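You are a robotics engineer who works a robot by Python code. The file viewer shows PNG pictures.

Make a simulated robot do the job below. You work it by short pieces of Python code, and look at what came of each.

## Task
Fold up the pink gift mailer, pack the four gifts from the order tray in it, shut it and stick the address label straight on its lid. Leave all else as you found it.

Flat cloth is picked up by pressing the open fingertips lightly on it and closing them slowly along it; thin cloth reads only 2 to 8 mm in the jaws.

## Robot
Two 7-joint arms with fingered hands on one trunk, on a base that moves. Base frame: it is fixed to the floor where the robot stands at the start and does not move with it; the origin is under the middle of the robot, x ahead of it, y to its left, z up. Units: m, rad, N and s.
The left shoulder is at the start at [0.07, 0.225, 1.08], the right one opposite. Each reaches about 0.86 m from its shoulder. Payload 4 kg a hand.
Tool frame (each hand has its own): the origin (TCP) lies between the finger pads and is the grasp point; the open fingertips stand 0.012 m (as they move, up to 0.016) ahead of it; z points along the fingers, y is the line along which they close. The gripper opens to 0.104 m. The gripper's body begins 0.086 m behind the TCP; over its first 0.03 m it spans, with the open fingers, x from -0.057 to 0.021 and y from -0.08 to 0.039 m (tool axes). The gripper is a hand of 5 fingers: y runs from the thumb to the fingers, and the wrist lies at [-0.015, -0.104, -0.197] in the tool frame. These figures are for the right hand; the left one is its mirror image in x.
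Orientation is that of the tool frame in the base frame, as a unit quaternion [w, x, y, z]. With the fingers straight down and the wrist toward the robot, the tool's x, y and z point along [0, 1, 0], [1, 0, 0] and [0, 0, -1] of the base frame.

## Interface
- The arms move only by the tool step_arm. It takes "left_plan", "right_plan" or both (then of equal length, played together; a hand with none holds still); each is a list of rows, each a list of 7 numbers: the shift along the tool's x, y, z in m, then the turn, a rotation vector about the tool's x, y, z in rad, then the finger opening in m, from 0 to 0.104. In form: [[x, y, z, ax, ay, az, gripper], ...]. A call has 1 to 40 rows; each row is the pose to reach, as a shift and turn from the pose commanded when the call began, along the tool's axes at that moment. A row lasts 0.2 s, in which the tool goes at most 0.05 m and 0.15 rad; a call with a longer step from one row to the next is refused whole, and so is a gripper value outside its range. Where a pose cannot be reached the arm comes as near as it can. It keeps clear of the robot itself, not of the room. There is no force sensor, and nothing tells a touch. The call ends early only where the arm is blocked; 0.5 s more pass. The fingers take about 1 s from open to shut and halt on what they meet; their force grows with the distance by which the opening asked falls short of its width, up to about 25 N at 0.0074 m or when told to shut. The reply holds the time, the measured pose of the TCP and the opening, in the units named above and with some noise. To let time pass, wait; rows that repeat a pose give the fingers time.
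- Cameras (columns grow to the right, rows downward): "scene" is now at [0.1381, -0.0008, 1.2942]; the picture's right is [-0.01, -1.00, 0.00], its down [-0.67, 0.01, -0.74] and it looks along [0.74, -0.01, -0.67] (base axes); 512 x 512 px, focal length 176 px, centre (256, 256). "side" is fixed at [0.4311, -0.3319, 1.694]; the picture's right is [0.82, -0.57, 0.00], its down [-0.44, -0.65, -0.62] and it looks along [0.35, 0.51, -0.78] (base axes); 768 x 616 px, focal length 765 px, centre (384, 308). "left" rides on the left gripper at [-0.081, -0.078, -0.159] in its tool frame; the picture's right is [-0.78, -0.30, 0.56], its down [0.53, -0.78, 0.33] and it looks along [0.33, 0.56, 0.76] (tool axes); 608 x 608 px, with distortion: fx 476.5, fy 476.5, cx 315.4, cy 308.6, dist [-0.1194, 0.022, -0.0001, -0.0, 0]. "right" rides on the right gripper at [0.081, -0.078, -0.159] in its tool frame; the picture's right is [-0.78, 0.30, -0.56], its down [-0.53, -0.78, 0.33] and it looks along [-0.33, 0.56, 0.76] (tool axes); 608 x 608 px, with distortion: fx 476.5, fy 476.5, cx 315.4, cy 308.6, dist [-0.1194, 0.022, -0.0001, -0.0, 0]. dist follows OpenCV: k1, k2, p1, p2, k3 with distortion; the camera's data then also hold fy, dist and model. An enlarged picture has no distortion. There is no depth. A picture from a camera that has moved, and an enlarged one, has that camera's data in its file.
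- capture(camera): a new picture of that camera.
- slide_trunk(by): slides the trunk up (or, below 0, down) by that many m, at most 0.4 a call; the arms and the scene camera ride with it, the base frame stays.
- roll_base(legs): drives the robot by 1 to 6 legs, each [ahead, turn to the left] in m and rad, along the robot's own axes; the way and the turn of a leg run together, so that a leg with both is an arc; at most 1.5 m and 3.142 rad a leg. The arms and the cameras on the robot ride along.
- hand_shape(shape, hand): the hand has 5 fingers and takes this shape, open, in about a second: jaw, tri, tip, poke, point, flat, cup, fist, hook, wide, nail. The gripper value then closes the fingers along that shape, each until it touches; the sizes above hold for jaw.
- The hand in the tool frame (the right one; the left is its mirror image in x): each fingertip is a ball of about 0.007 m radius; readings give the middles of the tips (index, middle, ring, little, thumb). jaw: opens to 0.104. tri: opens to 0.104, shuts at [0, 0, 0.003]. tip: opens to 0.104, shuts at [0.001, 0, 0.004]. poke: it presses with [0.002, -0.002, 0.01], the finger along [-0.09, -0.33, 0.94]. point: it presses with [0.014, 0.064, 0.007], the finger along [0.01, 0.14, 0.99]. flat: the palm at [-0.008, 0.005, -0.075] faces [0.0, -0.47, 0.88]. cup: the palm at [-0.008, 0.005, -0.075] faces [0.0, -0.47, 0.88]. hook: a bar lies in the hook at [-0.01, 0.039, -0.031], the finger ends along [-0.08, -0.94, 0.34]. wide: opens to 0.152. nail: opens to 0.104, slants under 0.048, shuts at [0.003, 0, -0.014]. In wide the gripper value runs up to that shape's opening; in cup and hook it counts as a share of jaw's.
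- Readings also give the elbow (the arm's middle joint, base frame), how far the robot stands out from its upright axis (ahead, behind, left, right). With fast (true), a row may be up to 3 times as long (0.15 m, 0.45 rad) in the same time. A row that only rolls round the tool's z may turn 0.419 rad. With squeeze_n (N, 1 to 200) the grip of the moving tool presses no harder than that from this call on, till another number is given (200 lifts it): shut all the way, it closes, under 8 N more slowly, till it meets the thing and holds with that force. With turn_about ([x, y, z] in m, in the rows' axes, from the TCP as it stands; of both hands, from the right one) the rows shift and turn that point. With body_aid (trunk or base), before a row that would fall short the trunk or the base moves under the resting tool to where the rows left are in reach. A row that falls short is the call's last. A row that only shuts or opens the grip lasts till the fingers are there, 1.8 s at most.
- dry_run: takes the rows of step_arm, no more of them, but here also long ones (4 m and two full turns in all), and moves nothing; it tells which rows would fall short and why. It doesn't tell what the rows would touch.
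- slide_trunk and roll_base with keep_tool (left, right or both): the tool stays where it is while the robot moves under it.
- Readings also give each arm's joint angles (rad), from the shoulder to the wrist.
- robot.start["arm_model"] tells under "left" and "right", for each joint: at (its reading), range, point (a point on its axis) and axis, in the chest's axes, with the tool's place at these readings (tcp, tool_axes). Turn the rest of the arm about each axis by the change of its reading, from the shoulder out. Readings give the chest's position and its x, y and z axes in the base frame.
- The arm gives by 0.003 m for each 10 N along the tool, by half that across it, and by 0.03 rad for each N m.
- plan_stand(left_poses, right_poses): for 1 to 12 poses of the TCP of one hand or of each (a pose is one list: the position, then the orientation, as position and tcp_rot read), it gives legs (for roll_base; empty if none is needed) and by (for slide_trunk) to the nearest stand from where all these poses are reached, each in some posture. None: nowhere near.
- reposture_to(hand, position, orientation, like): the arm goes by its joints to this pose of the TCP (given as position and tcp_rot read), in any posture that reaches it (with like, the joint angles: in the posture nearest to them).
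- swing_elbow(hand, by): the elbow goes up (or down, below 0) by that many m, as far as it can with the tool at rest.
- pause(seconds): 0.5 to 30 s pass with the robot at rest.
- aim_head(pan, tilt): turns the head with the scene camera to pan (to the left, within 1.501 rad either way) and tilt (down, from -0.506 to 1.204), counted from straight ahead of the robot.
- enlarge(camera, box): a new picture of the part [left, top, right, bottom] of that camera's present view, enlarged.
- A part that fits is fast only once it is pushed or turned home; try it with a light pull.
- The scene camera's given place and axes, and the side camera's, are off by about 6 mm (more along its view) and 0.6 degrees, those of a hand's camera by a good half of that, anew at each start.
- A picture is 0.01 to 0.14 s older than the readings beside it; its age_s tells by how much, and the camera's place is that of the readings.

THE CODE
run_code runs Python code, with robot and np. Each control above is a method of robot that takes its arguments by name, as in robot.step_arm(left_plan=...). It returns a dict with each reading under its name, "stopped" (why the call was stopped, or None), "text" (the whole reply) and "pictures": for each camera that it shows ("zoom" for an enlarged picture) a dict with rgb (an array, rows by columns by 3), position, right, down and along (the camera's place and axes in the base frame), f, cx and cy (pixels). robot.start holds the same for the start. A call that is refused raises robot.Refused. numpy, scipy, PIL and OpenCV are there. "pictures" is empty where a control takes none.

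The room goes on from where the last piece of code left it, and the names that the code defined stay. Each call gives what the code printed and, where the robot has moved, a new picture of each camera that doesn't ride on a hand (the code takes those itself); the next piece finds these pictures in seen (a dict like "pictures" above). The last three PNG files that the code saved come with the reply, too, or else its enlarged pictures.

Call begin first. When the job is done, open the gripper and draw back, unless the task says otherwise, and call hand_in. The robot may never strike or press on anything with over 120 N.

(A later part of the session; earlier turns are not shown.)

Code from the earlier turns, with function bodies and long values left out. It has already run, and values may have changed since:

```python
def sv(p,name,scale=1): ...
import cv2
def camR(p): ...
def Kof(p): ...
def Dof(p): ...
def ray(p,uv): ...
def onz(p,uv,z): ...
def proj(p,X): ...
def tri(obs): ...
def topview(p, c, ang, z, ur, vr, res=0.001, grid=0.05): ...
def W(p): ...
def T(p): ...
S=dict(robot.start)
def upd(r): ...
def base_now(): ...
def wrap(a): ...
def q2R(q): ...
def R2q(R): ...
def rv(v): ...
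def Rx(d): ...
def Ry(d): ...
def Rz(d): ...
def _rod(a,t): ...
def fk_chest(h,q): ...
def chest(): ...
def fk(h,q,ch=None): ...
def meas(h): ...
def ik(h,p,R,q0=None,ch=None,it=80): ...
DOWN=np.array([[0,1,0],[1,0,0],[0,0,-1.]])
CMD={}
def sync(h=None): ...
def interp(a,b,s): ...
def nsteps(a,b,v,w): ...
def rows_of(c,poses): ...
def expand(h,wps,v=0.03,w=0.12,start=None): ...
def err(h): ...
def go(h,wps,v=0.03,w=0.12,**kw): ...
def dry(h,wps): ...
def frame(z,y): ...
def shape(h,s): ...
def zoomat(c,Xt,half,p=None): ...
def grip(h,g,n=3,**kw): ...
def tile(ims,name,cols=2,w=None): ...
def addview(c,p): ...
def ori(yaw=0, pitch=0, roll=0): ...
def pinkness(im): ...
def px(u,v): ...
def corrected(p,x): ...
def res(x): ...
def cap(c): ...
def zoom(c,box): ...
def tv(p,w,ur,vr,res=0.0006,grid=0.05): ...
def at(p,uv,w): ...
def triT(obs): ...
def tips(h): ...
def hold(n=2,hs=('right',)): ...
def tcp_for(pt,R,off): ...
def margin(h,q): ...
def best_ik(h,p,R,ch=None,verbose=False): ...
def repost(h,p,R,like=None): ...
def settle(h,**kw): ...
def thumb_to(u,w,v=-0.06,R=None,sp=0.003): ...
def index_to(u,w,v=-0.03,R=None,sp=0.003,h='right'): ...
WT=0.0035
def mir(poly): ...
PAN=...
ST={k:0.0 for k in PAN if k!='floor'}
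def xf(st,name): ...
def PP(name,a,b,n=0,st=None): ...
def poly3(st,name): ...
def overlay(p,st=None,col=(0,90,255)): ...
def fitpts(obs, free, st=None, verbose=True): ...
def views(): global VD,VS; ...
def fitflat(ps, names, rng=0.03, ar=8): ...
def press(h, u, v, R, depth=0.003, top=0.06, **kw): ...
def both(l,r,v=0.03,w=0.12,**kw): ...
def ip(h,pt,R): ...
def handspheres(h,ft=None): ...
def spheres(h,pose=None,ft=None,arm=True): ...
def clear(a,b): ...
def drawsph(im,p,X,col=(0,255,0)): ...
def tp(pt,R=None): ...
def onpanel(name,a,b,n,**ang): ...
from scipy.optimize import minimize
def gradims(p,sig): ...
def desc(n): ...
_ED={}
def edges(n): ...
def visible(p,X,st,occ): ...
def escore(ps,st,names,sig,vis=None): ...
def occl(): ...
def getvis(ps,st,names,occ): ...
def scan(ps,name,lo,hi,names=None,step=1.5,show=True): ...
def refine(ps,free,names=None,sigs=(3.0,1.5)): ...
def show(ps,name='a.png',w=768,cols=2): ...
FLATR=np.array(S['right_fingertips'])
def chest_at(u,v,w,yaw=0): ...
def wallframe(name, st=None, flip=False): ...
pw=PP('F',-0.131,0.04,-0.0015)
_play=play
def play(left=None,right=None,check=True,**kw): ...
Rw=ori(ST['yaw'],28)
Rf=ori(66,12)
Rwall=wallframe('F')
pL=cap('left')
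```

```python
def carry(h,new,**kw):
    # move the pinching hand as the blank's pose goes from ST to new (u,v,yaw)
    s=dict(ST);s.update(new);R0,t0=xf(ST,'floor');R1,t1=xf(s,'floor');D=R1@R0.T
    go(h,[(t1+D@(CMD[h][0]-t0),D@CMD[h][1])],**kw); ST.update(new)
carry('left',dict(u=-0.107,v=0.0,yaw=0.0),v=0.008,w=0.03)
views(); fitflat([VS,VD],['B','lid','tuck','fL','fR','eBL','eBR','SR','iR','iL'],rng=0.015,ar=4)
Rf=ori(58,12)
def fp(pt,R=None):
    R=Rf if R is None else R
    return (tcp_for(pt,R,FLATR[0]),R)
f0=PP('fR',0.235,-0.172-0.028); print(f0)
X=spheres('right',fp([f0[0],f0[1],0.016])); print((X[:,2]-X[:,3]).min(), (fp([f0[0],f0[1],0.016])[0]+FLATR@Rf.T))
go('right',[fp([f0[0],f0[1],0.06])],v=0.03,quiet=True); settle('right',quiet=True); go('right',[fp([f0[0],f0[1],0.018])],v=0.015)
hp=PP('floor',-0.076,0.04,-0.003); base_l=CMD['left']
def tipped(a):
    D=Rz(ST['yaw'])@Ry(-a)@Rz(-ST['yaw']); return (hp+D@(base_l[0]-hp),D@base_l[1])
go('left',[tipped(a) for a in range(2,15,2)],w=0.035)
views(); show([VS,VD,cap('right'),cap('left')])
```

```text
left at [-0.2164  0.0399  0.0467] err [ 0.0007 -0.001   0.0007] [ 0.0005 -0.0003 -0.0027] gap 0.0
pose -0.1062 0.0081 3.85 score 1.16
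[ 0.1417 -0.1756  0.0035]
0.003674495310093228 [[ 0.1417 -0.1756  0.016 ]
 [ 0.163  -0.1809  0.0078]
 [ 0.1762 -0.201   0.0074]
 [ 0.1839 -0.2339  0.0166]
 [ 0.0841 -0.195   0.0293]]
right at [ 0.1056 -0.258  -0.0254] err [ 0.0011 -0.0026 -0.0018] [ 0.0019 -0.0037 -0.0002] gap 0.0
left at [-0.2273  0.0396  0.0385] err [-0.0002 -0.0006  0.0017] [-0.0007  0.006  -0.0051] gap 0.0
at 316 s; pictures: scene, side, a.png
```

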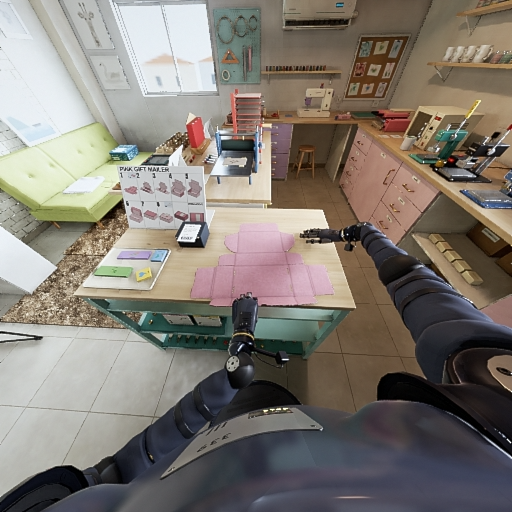

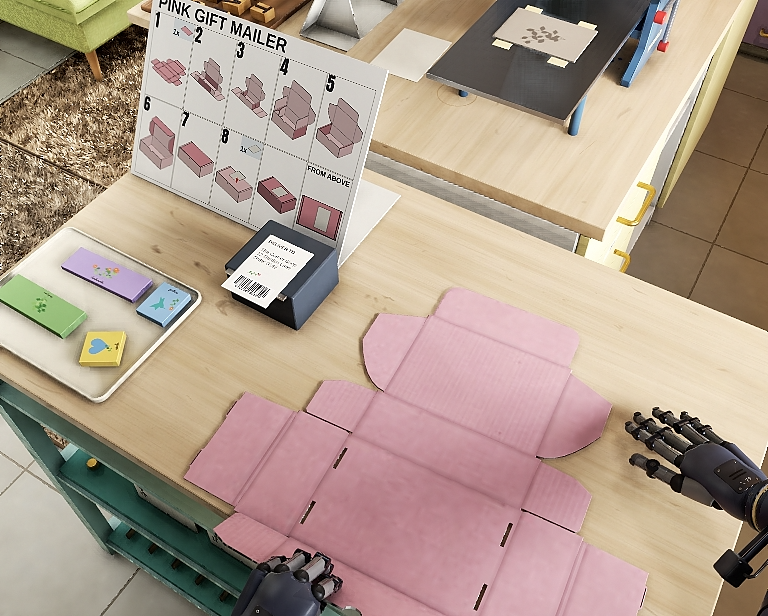

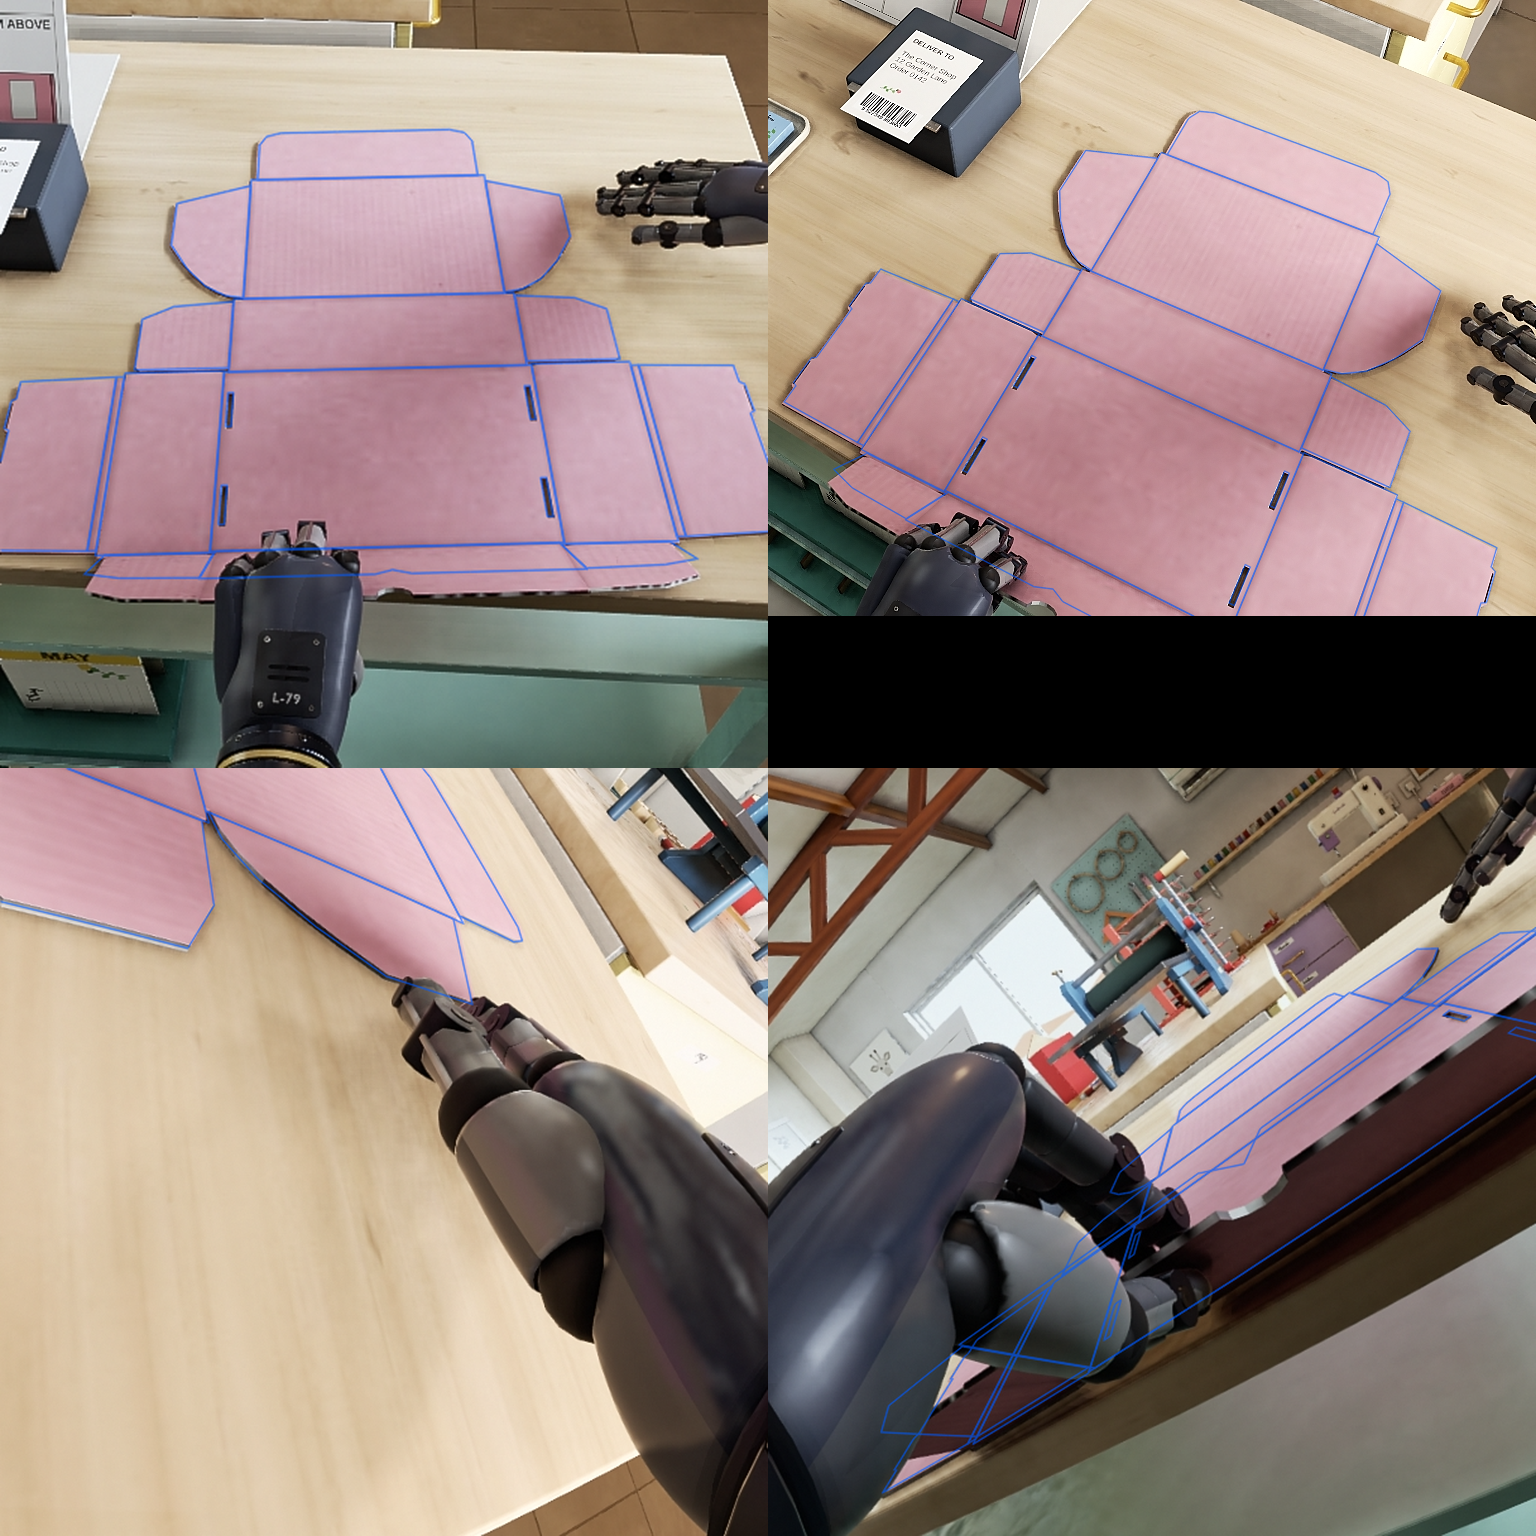

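```python
scan([VS,VD],'F',20,55,['F','eFL','eFR']); print(S['left_fingertips'],err('left'))
go('left',[tipped(a) for a in range(16,27,2)],w=0.035)
views(); scan([VS,VD],'F',10,55,['F','eFL','eFR']); print(S['left_fingertips'],err('left')); show([VS,VD,cap('right'),cap('left')])
```

```text
F 38.0 score 178.8 median 107.3
[[-0.0048, 0.0033, 0.0048], [0.0115, 0.0041, 0.0036], [0.0274, 0.0021, 0.0001], [0.0424, 0.0028, -0.0115], [0.0007, -0.0091, 0.003]] (array([-0.0002, -0.0006,  0.0017]), array([-0.0007,  0.006 , -0.0051]))
left at [-0.2352  0.0382  0.0295] err [-0.0014 -0.0017  0.0023] [-0.0034  0.007  -0.007 ] gap 0.0
F 26.5 score 157.9 median 93.9
[[-0.0052, 0.0042, 0.0036], [0.0115, 0.0041, 0.0036], [0.0267, 0.0034, -0.0004], [0.0424, 0.0028, -0.0115], [0.0007, -0.0091, 0.003]] (array([-0.0014, -0.0017,  0.0023]), array([-0.0034,  0.007 , -0.007 ]))
at 317 s; pictures: scene, side, a.png
```

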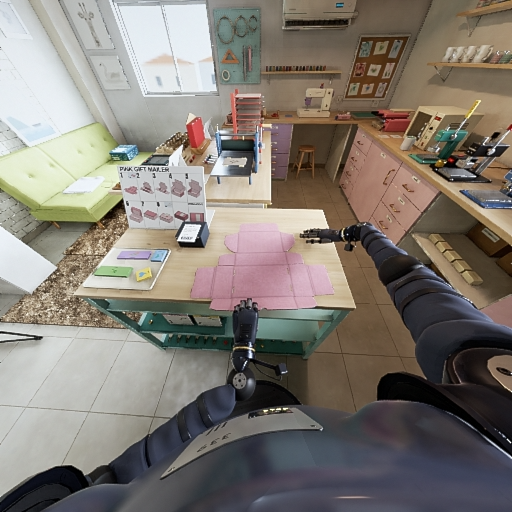

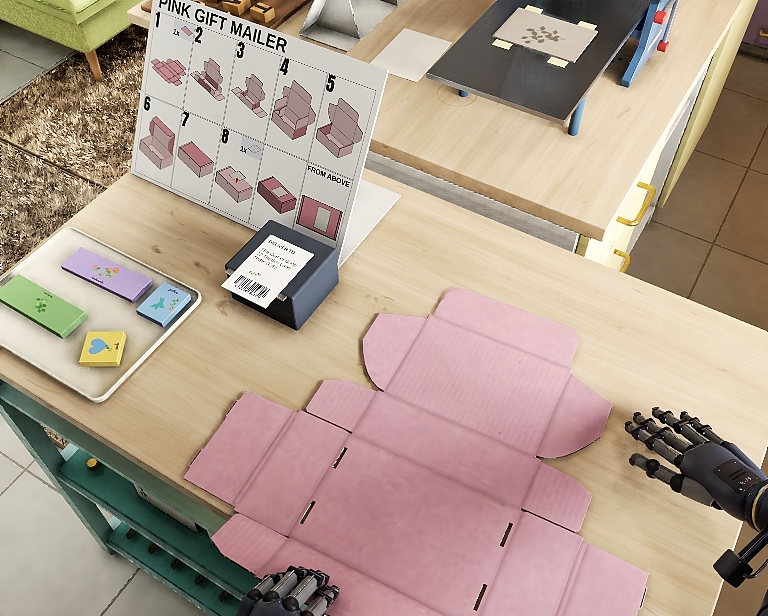

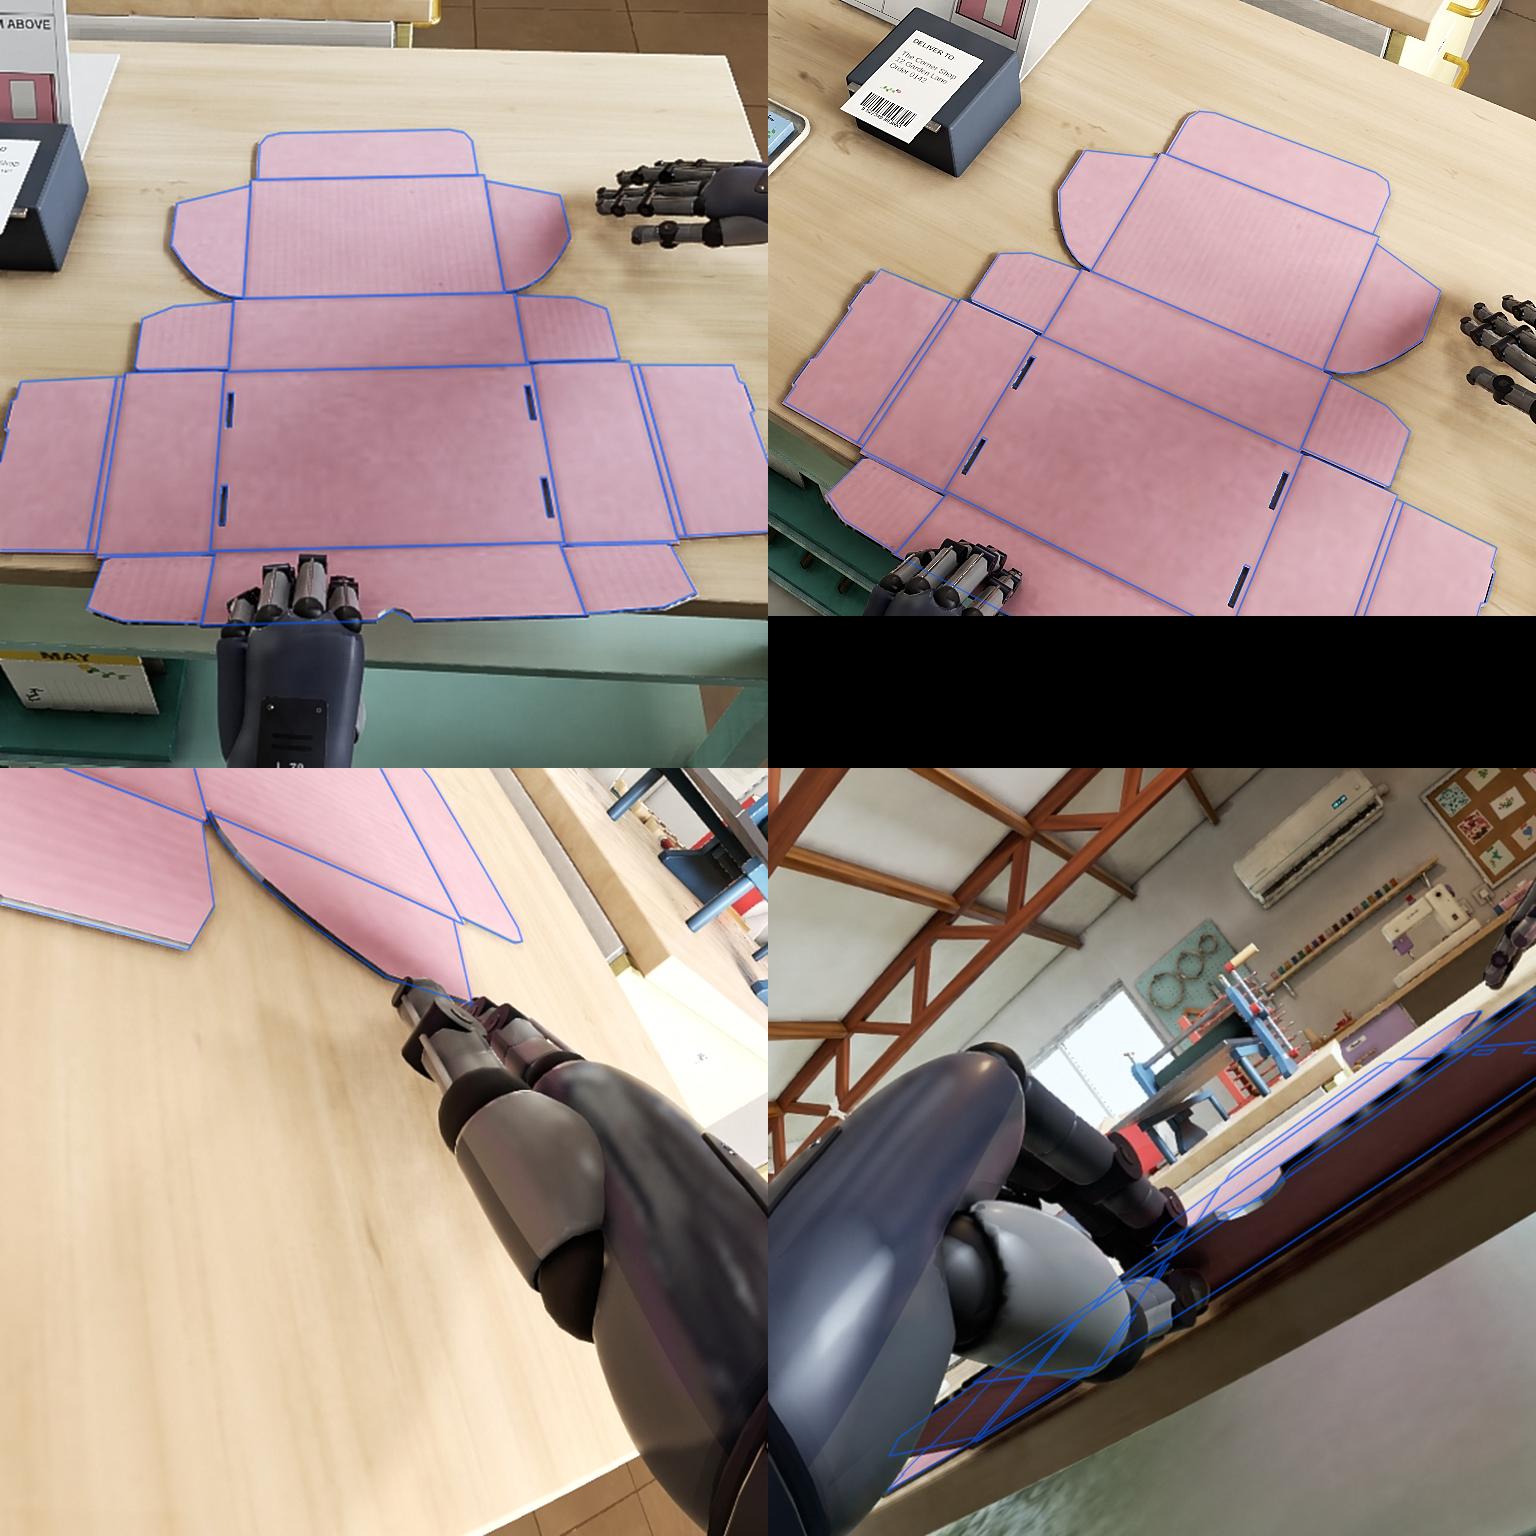

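```python
go('left',[tipped(a) for a in range(24,-1,-4)],w=0.07,quiet=True); grip('left',0.0,n=2,squeeze_n=20)
go('left',[(base_l[0]+[0.004,0,0.05],None)],v=0.01)
views(); ST['F']=52; ims=[overlay(VS),overlay(VD)]
go('left',[(base_l[0]+[0.012,0,0.11],None)],v=0.01)
views(); ims+=[overlay(VS),overlay(VD)]; tile(ims,'a.png',w=768); sv(cap('right'),'b.png')
```

```text
left at [-0.2127  0.0399  0.0961] err [ 0.0004 -0.001   0.0001] [-0.0002  0.0044 -0.0017] gap 0.0
left at [-0.2047  0.0404  0.155 ] err [ 0.0004 -0.0005 -0.001 ] [-0.0022  0.0031 -0.0005] gap 0.0
at 323 s; pictures: scene, side, a.png, b.png
```

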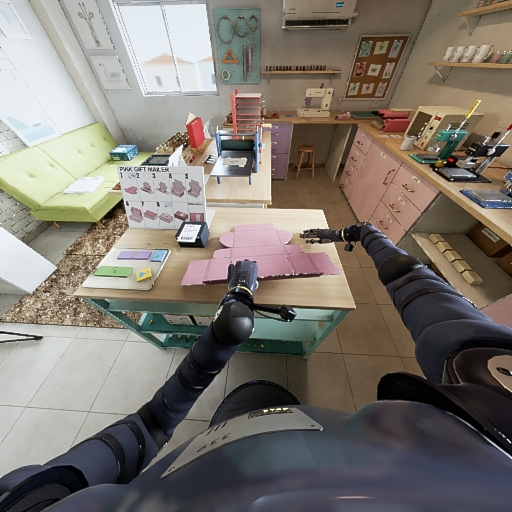

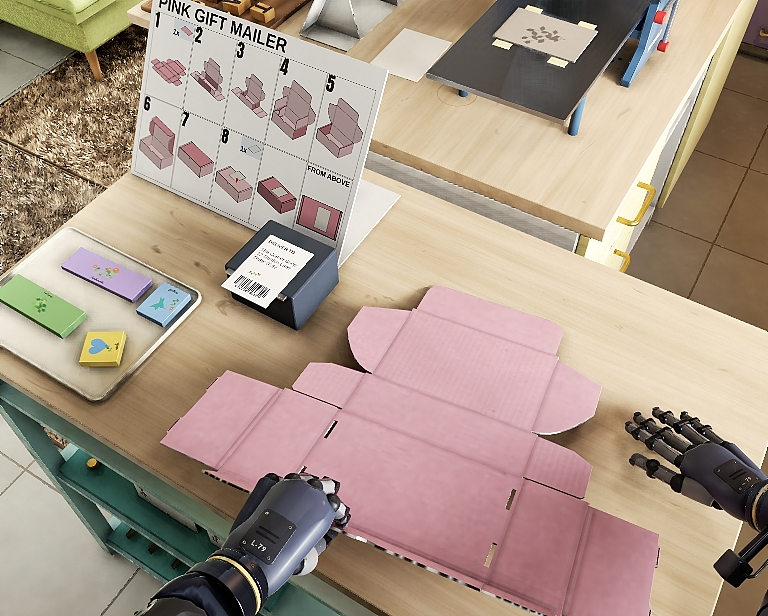

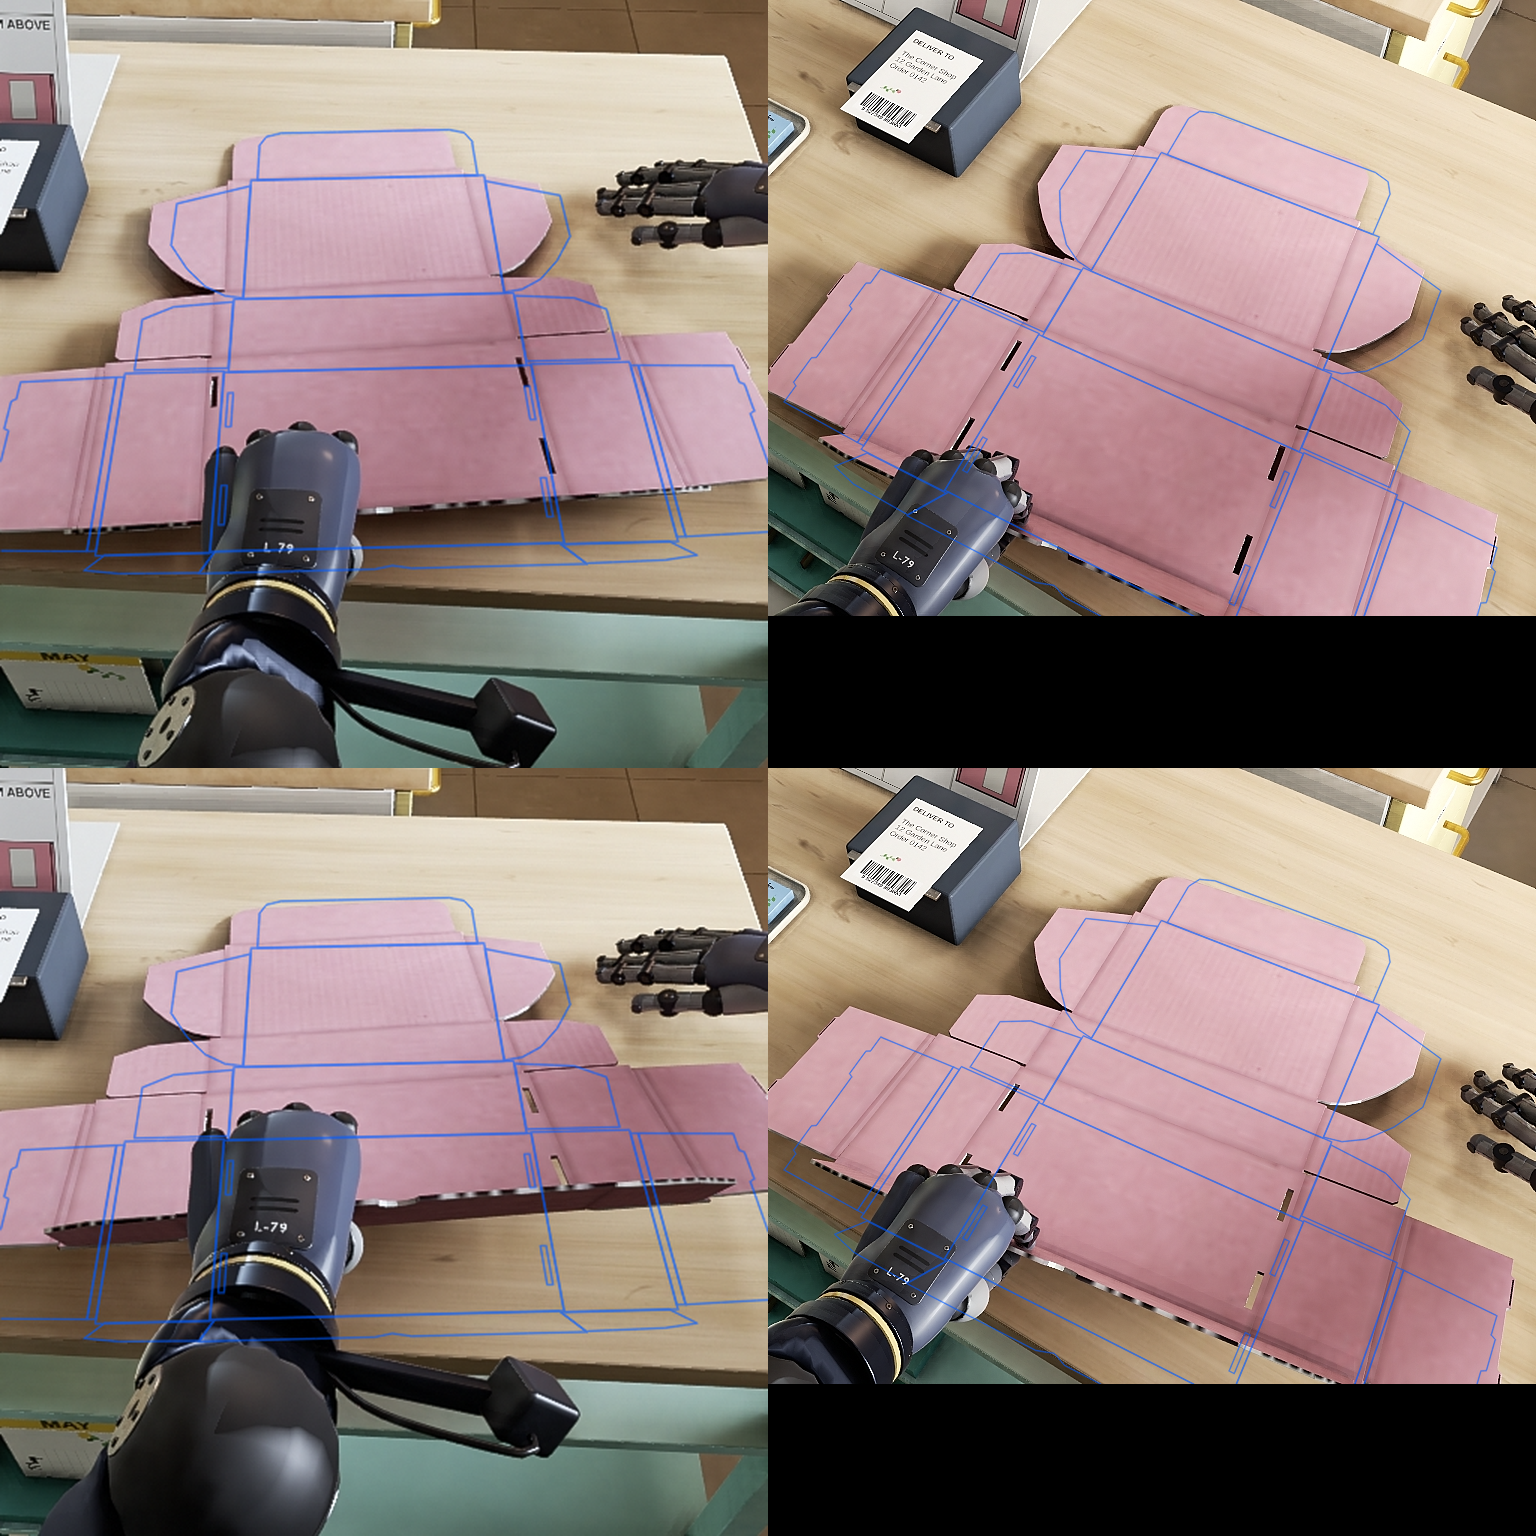

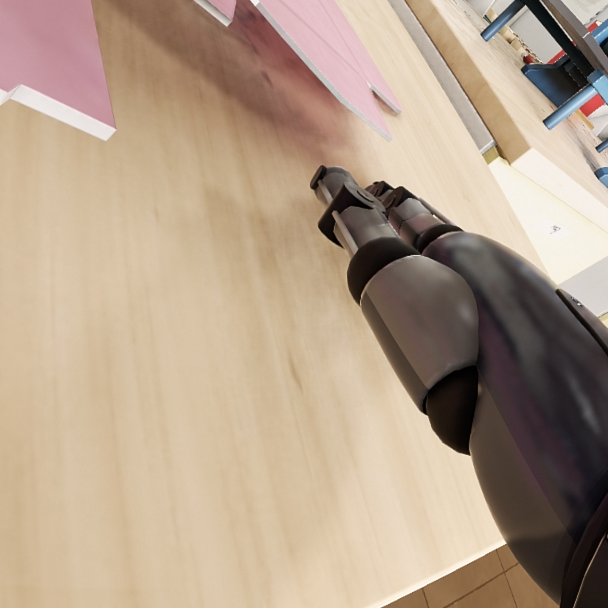

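```python
ST.update(pitch=0.0,roll=0.0,w=0.0)
def xf(st,name):
    par,hp,hd,_=PAN[name]
    if par is None: return Rz(st['yaw'])@Ry(st.get('pitch',0))@Rx(st.get('roll',0)),np.array([st['u'],st['v'],WT+st.get('w',0)])
    R,t=xf(st,par); hp=np.array([hp[0],hp[1],0.]);ax=np.cross([hd[0],hd[1],0],[0,0,1.]);Ri=_rod(ax,np.radians(st[name]))
    return R@Ri,R@(hp-Ri@hp)+t
def refine(ps,free,names=None,sigs=(3.0,1.5)):
    names=names or [n for n in PAN if n[0]!='r'];occ=occl()
    sc=np.array([0.001 if k in('u','v','w') else (0.4 if k in('yaw','pitch','roll') else 1.0) for k in free])
    for sig in sigs:
        vis=getvis(ps,ST,names,occ);x0=np.array([ST[k] for k in free])
        def f(x):
            s=dict(ST);s.update(zip(free,x0+x*sc));return -escore(ps,s,names,sig,vis)+0.002*(x**2).sum()
        r=minimize(f,np.zeros(len(free)),method='L-BFGS-B',options=dict(eps=0.05,maxiter=30))
        ST.update(zip(free,[float(a) for a in x0+r.x*sc]))
    print({k:round(ST[k],4 if k in('u','v','w') else 1) for k in free})
pR=cap('right')
ST.update(pitch=13,w=0.085,u=-0.1,yaw=7,v=0.015)
ST=fitpts([(VD,'fR',(0.27,-0.172),(656,263)),(pR,'fR',(0.27,-0.172),(390,138)),(VD,'fL',(0.27,0.172),(290,139)),(VD,'iR',(0.071,-0.2725),(744,490)),(VD,'iL',(0.071,0.2725),(80,240)),(VD,'floor',(-0.0405,-0.1118),(487,522)),(VS,'floor',(-0.0405,-0.1118),(558*512/768,(1170-768)*512/768)),(VS,'fL',(0.27,0.172),(150*512/768,(966-768)*512/768))],['u','v','w','yaw','pitch','roll'])
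scan([VS,VD],'F',40,90,['F','eFL','eFR'])
refine([VS,VD,pR],['u','v','w','yaw','pitch','roll','F','B','lid'])
show([VS,VD,pR])
def panelpts(st=None,names=None,step=0.006):
    out=[]
    for n in names or PAN:
        key=(n,step)
        if key not in _ED:
            P_=np.array(PAN[n][3]);lo,hi=P_.min(0),P_.max(0);cnt=(P_*1000).astype(np.float32)
            g=[(a,b,-0.0015) for a in np.arange(lo[0],hi[0],step) for b in np.arange(lo[1],hi[1],step) if cv2.pointPolygonTest(cnt,(float(a*1000),float(b*1000)),False)>0]
            for i in range(len(P_)):
                a,b=P_[i],P_[(i+1)%len(P_)]
                g+=[(*q,-0.0015) for q in np.linspace(a,b,int(np.linalg.norm(b-a)/step)+2)]
            _ED[key]=np.array(g)
        R,t=xf(st or ST,n);out.append((n,_ED[key]@R.T+t))
    return out
def cardclear(X,st=None,names=None,below=0.02):
    o={}
    for n,Pn in panelpts(st,names):
        d=(np.linalg.norm(Pn[:,None]-X[None,:,:3],axis=2)-X[None,:,3]-0.0015).min(0);i=d.argmin()
        if d[i]<below: o[n]=(round(float(d[i]),3),int(i))
    return o
print(PP('fR',0.27,-0.172),PP('fR',0.217,-0.172),PP('iR',0.071,-0.2725))
for Rt in(ori(58,12),ori(70,12),ori(80,12)):
  for a in(0.215,0.235):
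    f1=PP('fR',a,-0.172+0.022); X=spheres('right',fp([f1[0],f1[1],0.018],Rt)); print(f1,cardclear(X),len(X),ik('right',*fp([f1[0],f1[1],0.018],Rt))[1])
```

```text
{'u': -0.1042, 'v': 0.0138, 'w': 0.1, 'yaw': 7.3, 'pitch': 13.2, 'roll': -0.1} res [-0.6  0.7  0.1 -0.4 -0.1  1.9  1.7 -3.   1.5 -3.2 -0.9  1.8  0.7  2.7 -1.4  0.7]
F 52.0 score 225.8 median 123.0
{'u': -0.1034, 'v': 0.0143, 'w': 0.0819, 'yaw': 7.1, 'pitch': 13.8, 'roll': -0.0, 'F': 50.6, 'B': -0.7, 'lid': 3.1}
[ 0.1788 -0.1241  0.025 ] [ 0.1273 -0.1305  0.0355] [-0.0014 -0.2477  0.0687]
[ 0.1226 -0.1089  0.0358] {'eBR': (0.015, 75), 'iR': (0.02, 84), 'fR': (-0.002, 23)} 93 4.496105954898451e-06
[ 0.1421 -0.1065  0.0319] {'fR': (-0.01, 6)} 93 2.242561164963493e-05
[ 0.1226 -0.1089  0.0358] {'fR': (-0.004, 41)} 93 0.005249399272266965
[ 0.1421 -0.1065  0.0319] {'fR': (-0.007, 6)} 93 0.024914232901787917
[ 0.1226 -0.1089  0.0358] {'fR': (-0.005, 41)} 93 0.04370387571505384
[ 0.1421 -0.1065  0.0319] {'fR': (-0.007, 7)} 93 0.06090132050127342
at 323 s; pictures: a.png
```

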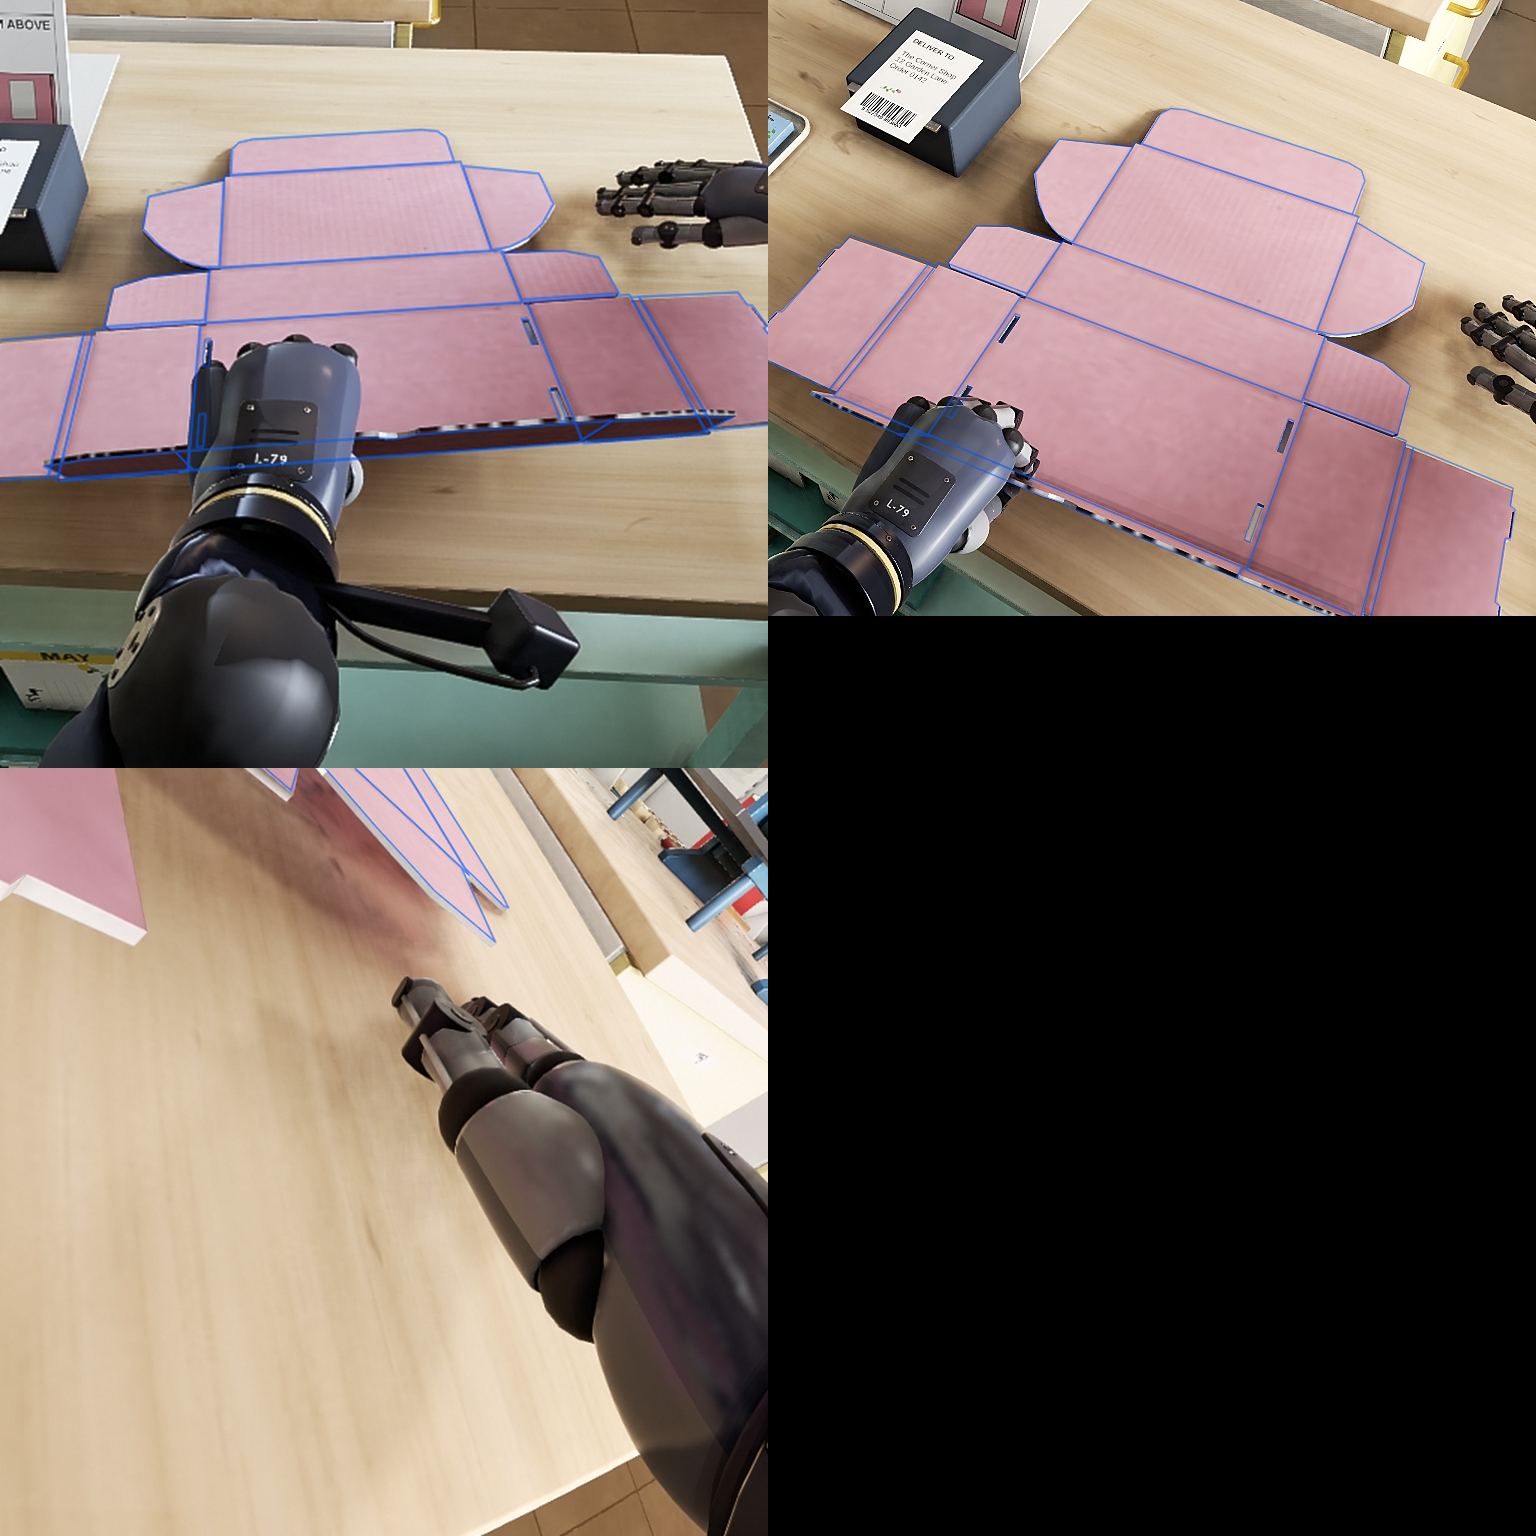

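```python
go('left',[(base_l[0]+[0.028,0,0.15],None)],v=0.01)
ST.update(pitch=19.3,w=0.113,u=-0.093)
views(); pR=cap('right'); refine([VS,VD,pR],['u','v','w','yaw','pitch','roll','F','B','lid'],sigs=(5.0,3.0,1.5))
Rf=Rz(62)@Rx(-6)@Ry(-16)@DOWN
f1=PP('fR',0.222,-0.172+0.027); X=spheres('right',fp([f1[0],f1[1],0.016],Rf)); print(f1,cardclear(X),(X[:,2]-X[:,3]).min(),fp([f1[0],f1[1],0.016])[0]+FLATR@Rf.T)
print(dry('right',[fp([f1[0]-0.01,f1[1]-0.06,0.018]),fp([f1[0],f1[1],0.016])])[:200])
show([VS,VD,pR])
```

```text
left at [-0.1874  0.0402  0.1928] err [ 0.0017 -0.0007 -0.0032] [-0.0006  0.0041 -0.0001] gap 0.0
{'u': -0.092, 'v': 0.0138, 'w': 0.1123, 'yaw': 7.5, 'pitch': 20.0, 'roll': -0.1, 'F': 50.2, 'B': 0.5, 'lid': 4.1}
[ 0.1359 -0.1024  0.0463] {'iR': (-0.014, 84), 'fR': (0.002, 41)} 0.005061885028608395 [[ 0.1359 -0.1024  0.016 ]
 [ 0.1583 -0.106   0.0106]
 [ 0.173  -0.1251  0.0117]
 [ 0.1819 -0.1575  0.0217]
 [ 0.0786 -0.1261  0.0219]]
every row is in reach
right fingertips at the last pose, as now bent (base frame): [[0.934, -0.042, 0.836], [0.958, -0.035, 0.83], [0.978, -0.044, 0.841], [0.998, -0.069, 0.849], [0.901, -0.085, 0.844
at 325 s; pictures: scene, side, a.png
```

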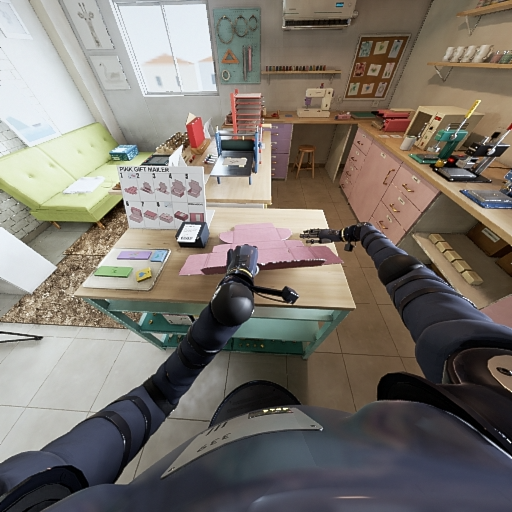

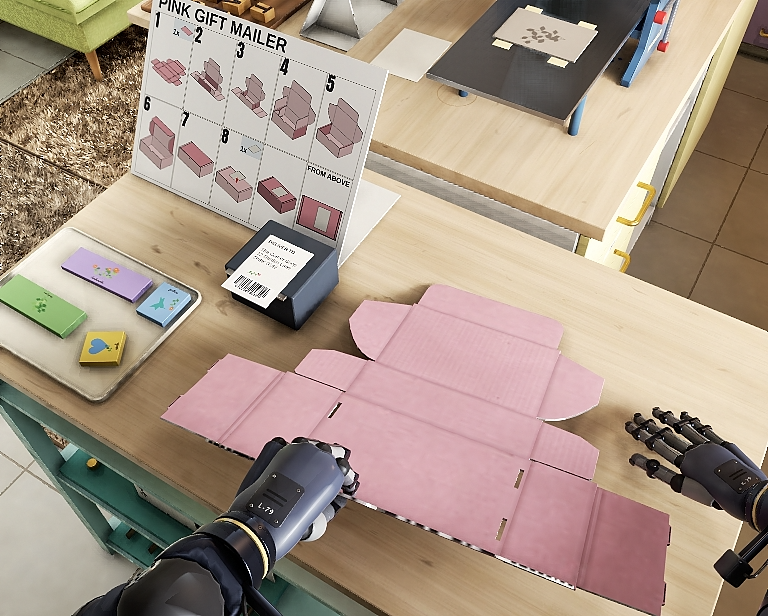

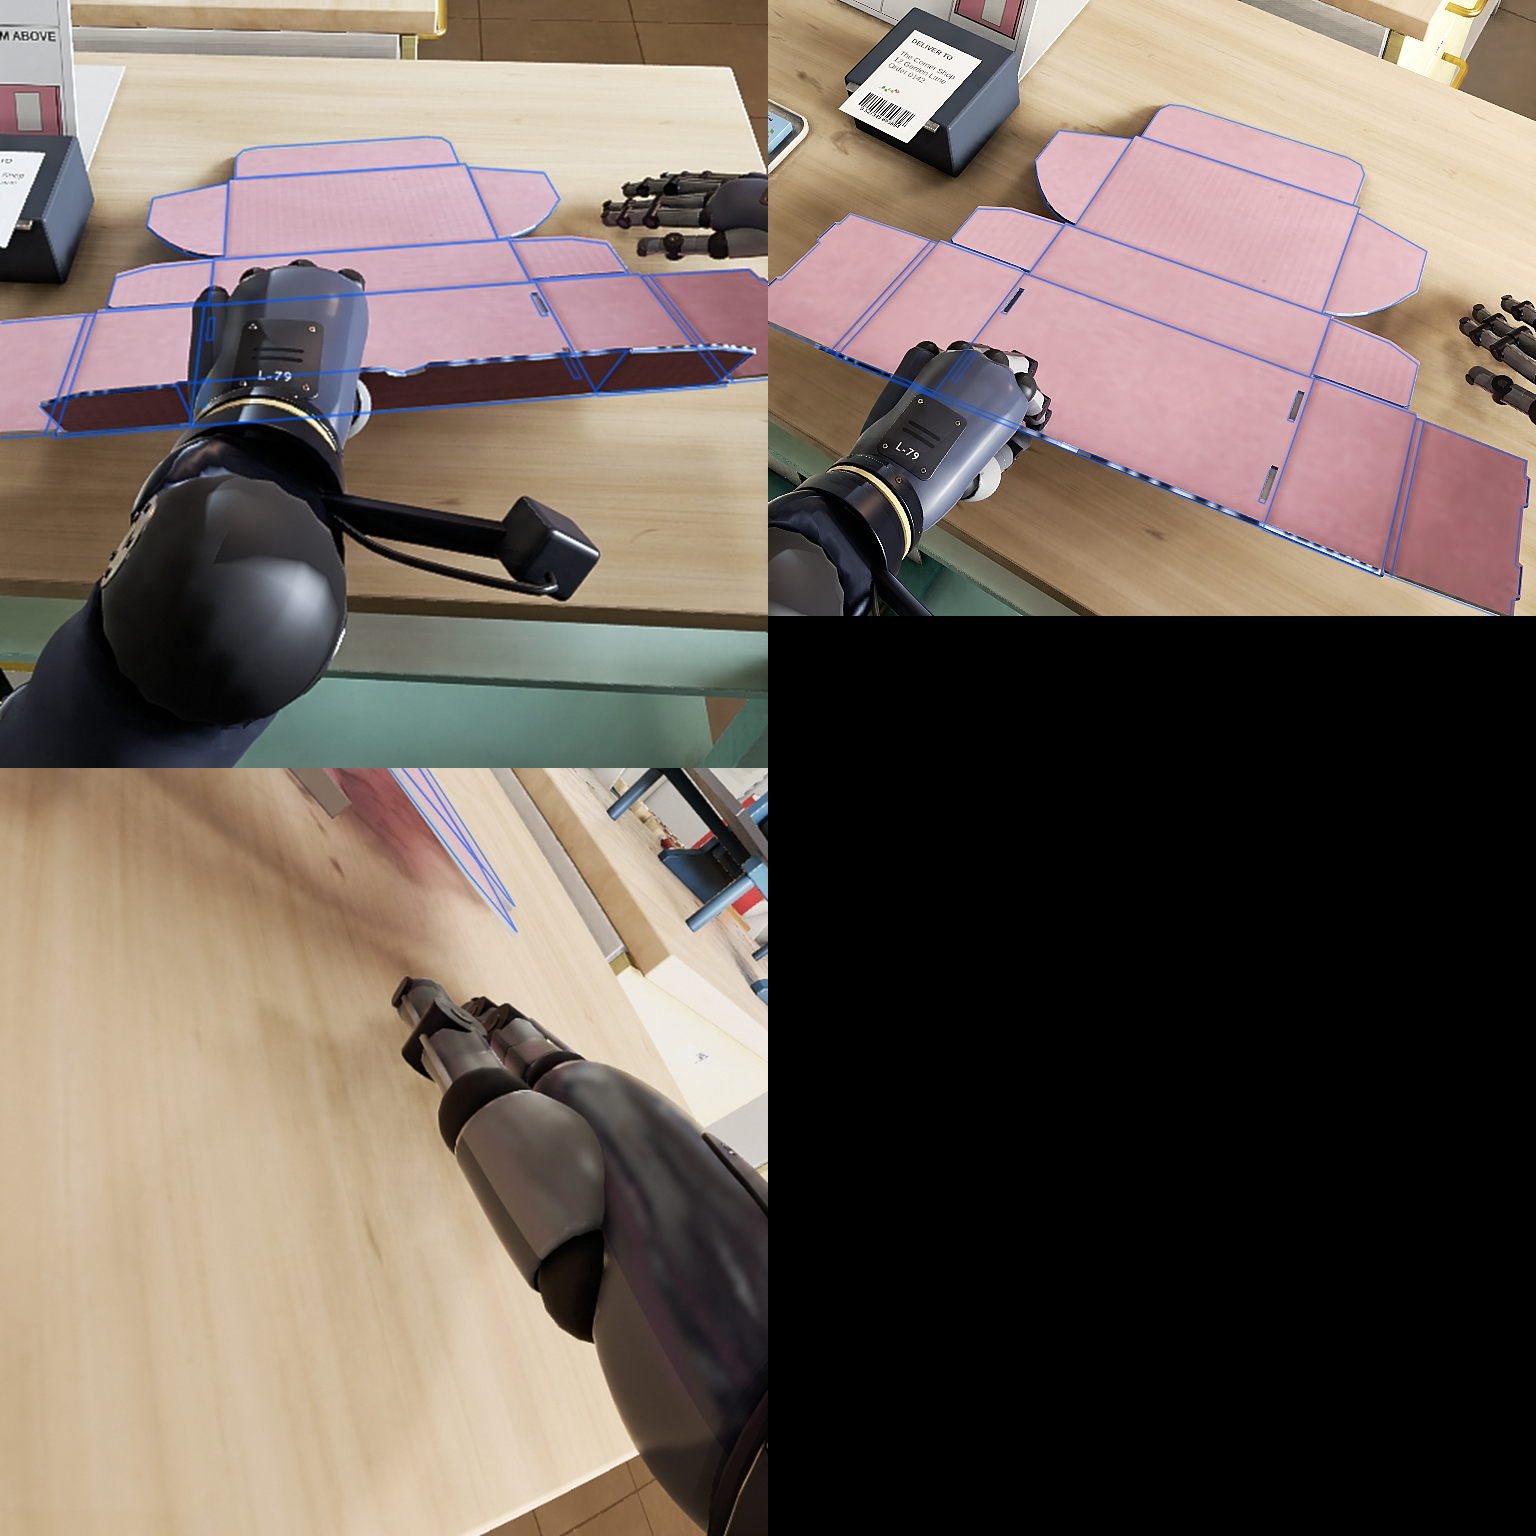

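```python
cp,cR=chest()
for dz in(0,-0.07):
 for yaw in(62,70,78):
  for roll,pit in((-6,16),(4,14)):
   for a in(0.222,0.24):
    Rt=Rz(yaw)@Rx(roll)@Ry(-pit)@DOWN
    f1=PP('fR',a,-0.172+0.025); ps_=fp([f1[0],f1[1],0.016],Rt); lo=(ps_[0]+FLATR@Rt.T)[:,2].min(); ps_=(ps_[0]+[0,0,0.0095-lo],Rt)
    X=spheres('right',ps_,arm=False); q,e=ik('right',*ps_,ch=(cp+[0,0,dz],cR))
    print(dz,yaw,roll,a,cardclear(X,below=0.03),X[84],round(e,4),round(q[3],2))
```

```text
0 62 -6 0.222 {'iR': (-0.013, 84), 'fR': (0.003, 41)} [-0.0371 -0.2527  0.0972  0.022 ] 0.0 0.6
0 62 -6 0.24 {'iR': (-0.019, 84), 'fR': (-0.0, 41)} [-0.0199 -0.2504  0.0972  0.022 ] 0.0 0.33
0 62 4 0.222 {'eBR': (0.029, 75), 'iR': (-0.003, 84), 'fR': (0.003, 6)} [-0.0214 -0.2574  0.124   0.022 ] 0.0001 0.34
0 62 4 0.24 {'iR': (0.003, 84), 'fR': (-0.002, 6)} [-0.0042 -0.2551  0.124   0.022 ] 0.0139 0.37
0 70 -6 0.222 {'iR': (-0.002, 84), 'fR': (0.001, 41)} [-0.0148 -0.2754  0.0972  0.022 ] 0.0143 0.36
0 70 -6 0.24 {'iR': (-0.002, 84), 'fR': (-0.001, 41)} [ 0.0024 -0.2731  0.0972  0.022 ] 0.0303 0.36
0 70 4 0.222 {'iR': (0.014, 84), 'fR': (0.002, 41)} [ 0.0014 -0.2778  0.124   0.022 ] 0.0286 0.36
0 70 4 0.24 {'iR': (0.02, 84), 'fR': (-0.003, 6)} [ 0.0186 -0.2755  0.124   0.022 ] 0.0442 0.36
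0 78 -6 0.222 {'iR': (0.021, 84), 'fR': (-0.002, 39)} [ 0.0105 -0.2947  0.0972  0.022 ] 0.0448 0.36
0 78 -6 0.24 {'iR': (0.025, 84), 'fR': (-0.003, 39)} [ 0.0277 -0.2925  0.0972  0.022 ] 0.0604 0.36
0 78 4 0.222 {'fR': (-0.002, 39)} [ 0.0268 -0.2948  0.124   0.022 ] 0.0578 0.36
0 78 4 0.24 {'fR': (-0.004, 6)} [ 0.0441 -0.2926  0.124   0.022 ] 0.0729 0.36
-0.07 62 -6 0.222 {'iR': (-0.013, 84), 'fR': (0.003, 41)} [-0.0371 -0.2527  0.0972  0.022 ] 0.0 0.88
-0.07 62 -6 0.24 {'iR': (-0.019, 84), 'fR': (-0.0, 41)} [-0.0199 -0.2504  0.0972  0.022 ] 0.0 0.73
-0.07 62 4 0.222 {'eBR': (0.029, 75), 'iR': (-0.003, 84), 'fR': (0.003, 6)} [-0.0214 -0.2574  0.124   0.022 ] 0.0002 0.73
-0.07 62 4 0.24 {'iR': (0.003, 84), 'fR': (-0.002, 6)} [-0.0042 -0.2551  0.124   0.022 ] 0.0001 0.53
-0.07 70 -6 0.222 {'iR': (-0.002, 84), 'fR': (0.001, 41)} [-0.0148 -0.2754  0.0972  0.022 ] 0.0001 0.54
-0.07 70 -6 0.24 {'iR': (-0.002, 84), 'fR': (-0.001, 41)} [ 0.0024 -0.2731  0.0972  0.022 ] 0.0016 0.12
-0.07 70 4 0.222 {'iR': (0.014, 84), 'fR': (0.002, 41)} [ 0.0014 -0.2778  0.124   0.022 ] 0.0024 0.13
-0.07 70 4 0.24 {'iR': (0.02, 84), 'fR': (-0.003, 6)} [ 0.0186 -0.2755  0.124   0.022 ] 0.0199 0.36
-0.07 78 -6 0.222 {'iR': (0.021, 84), 'fR': (-0.002, 39)} [ 0.0105 -0.2947  0.0972  0.022 ] 0.0189 0.38
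-0.07 78 -6 0.24 {'iR': (0.025, 84), 'fR': (-0.003, 39)} [ 0.0277 -0.2925  0.0972  0.022 ] 0.0352 0.36
-0.07 78 4 0.222 {'fR': (-0.002, 39)} [ 0.0268 -0.2948  0.124   0.022 ] 0.0347 0.36
-0.07 78 4 0.24 {'fR': (-0.004, 6)} [ 0.0441 -0.2926  0.124   0.022 ] 0.05 0.36
at 325 s; pictures: none, as the robot has not moved
```

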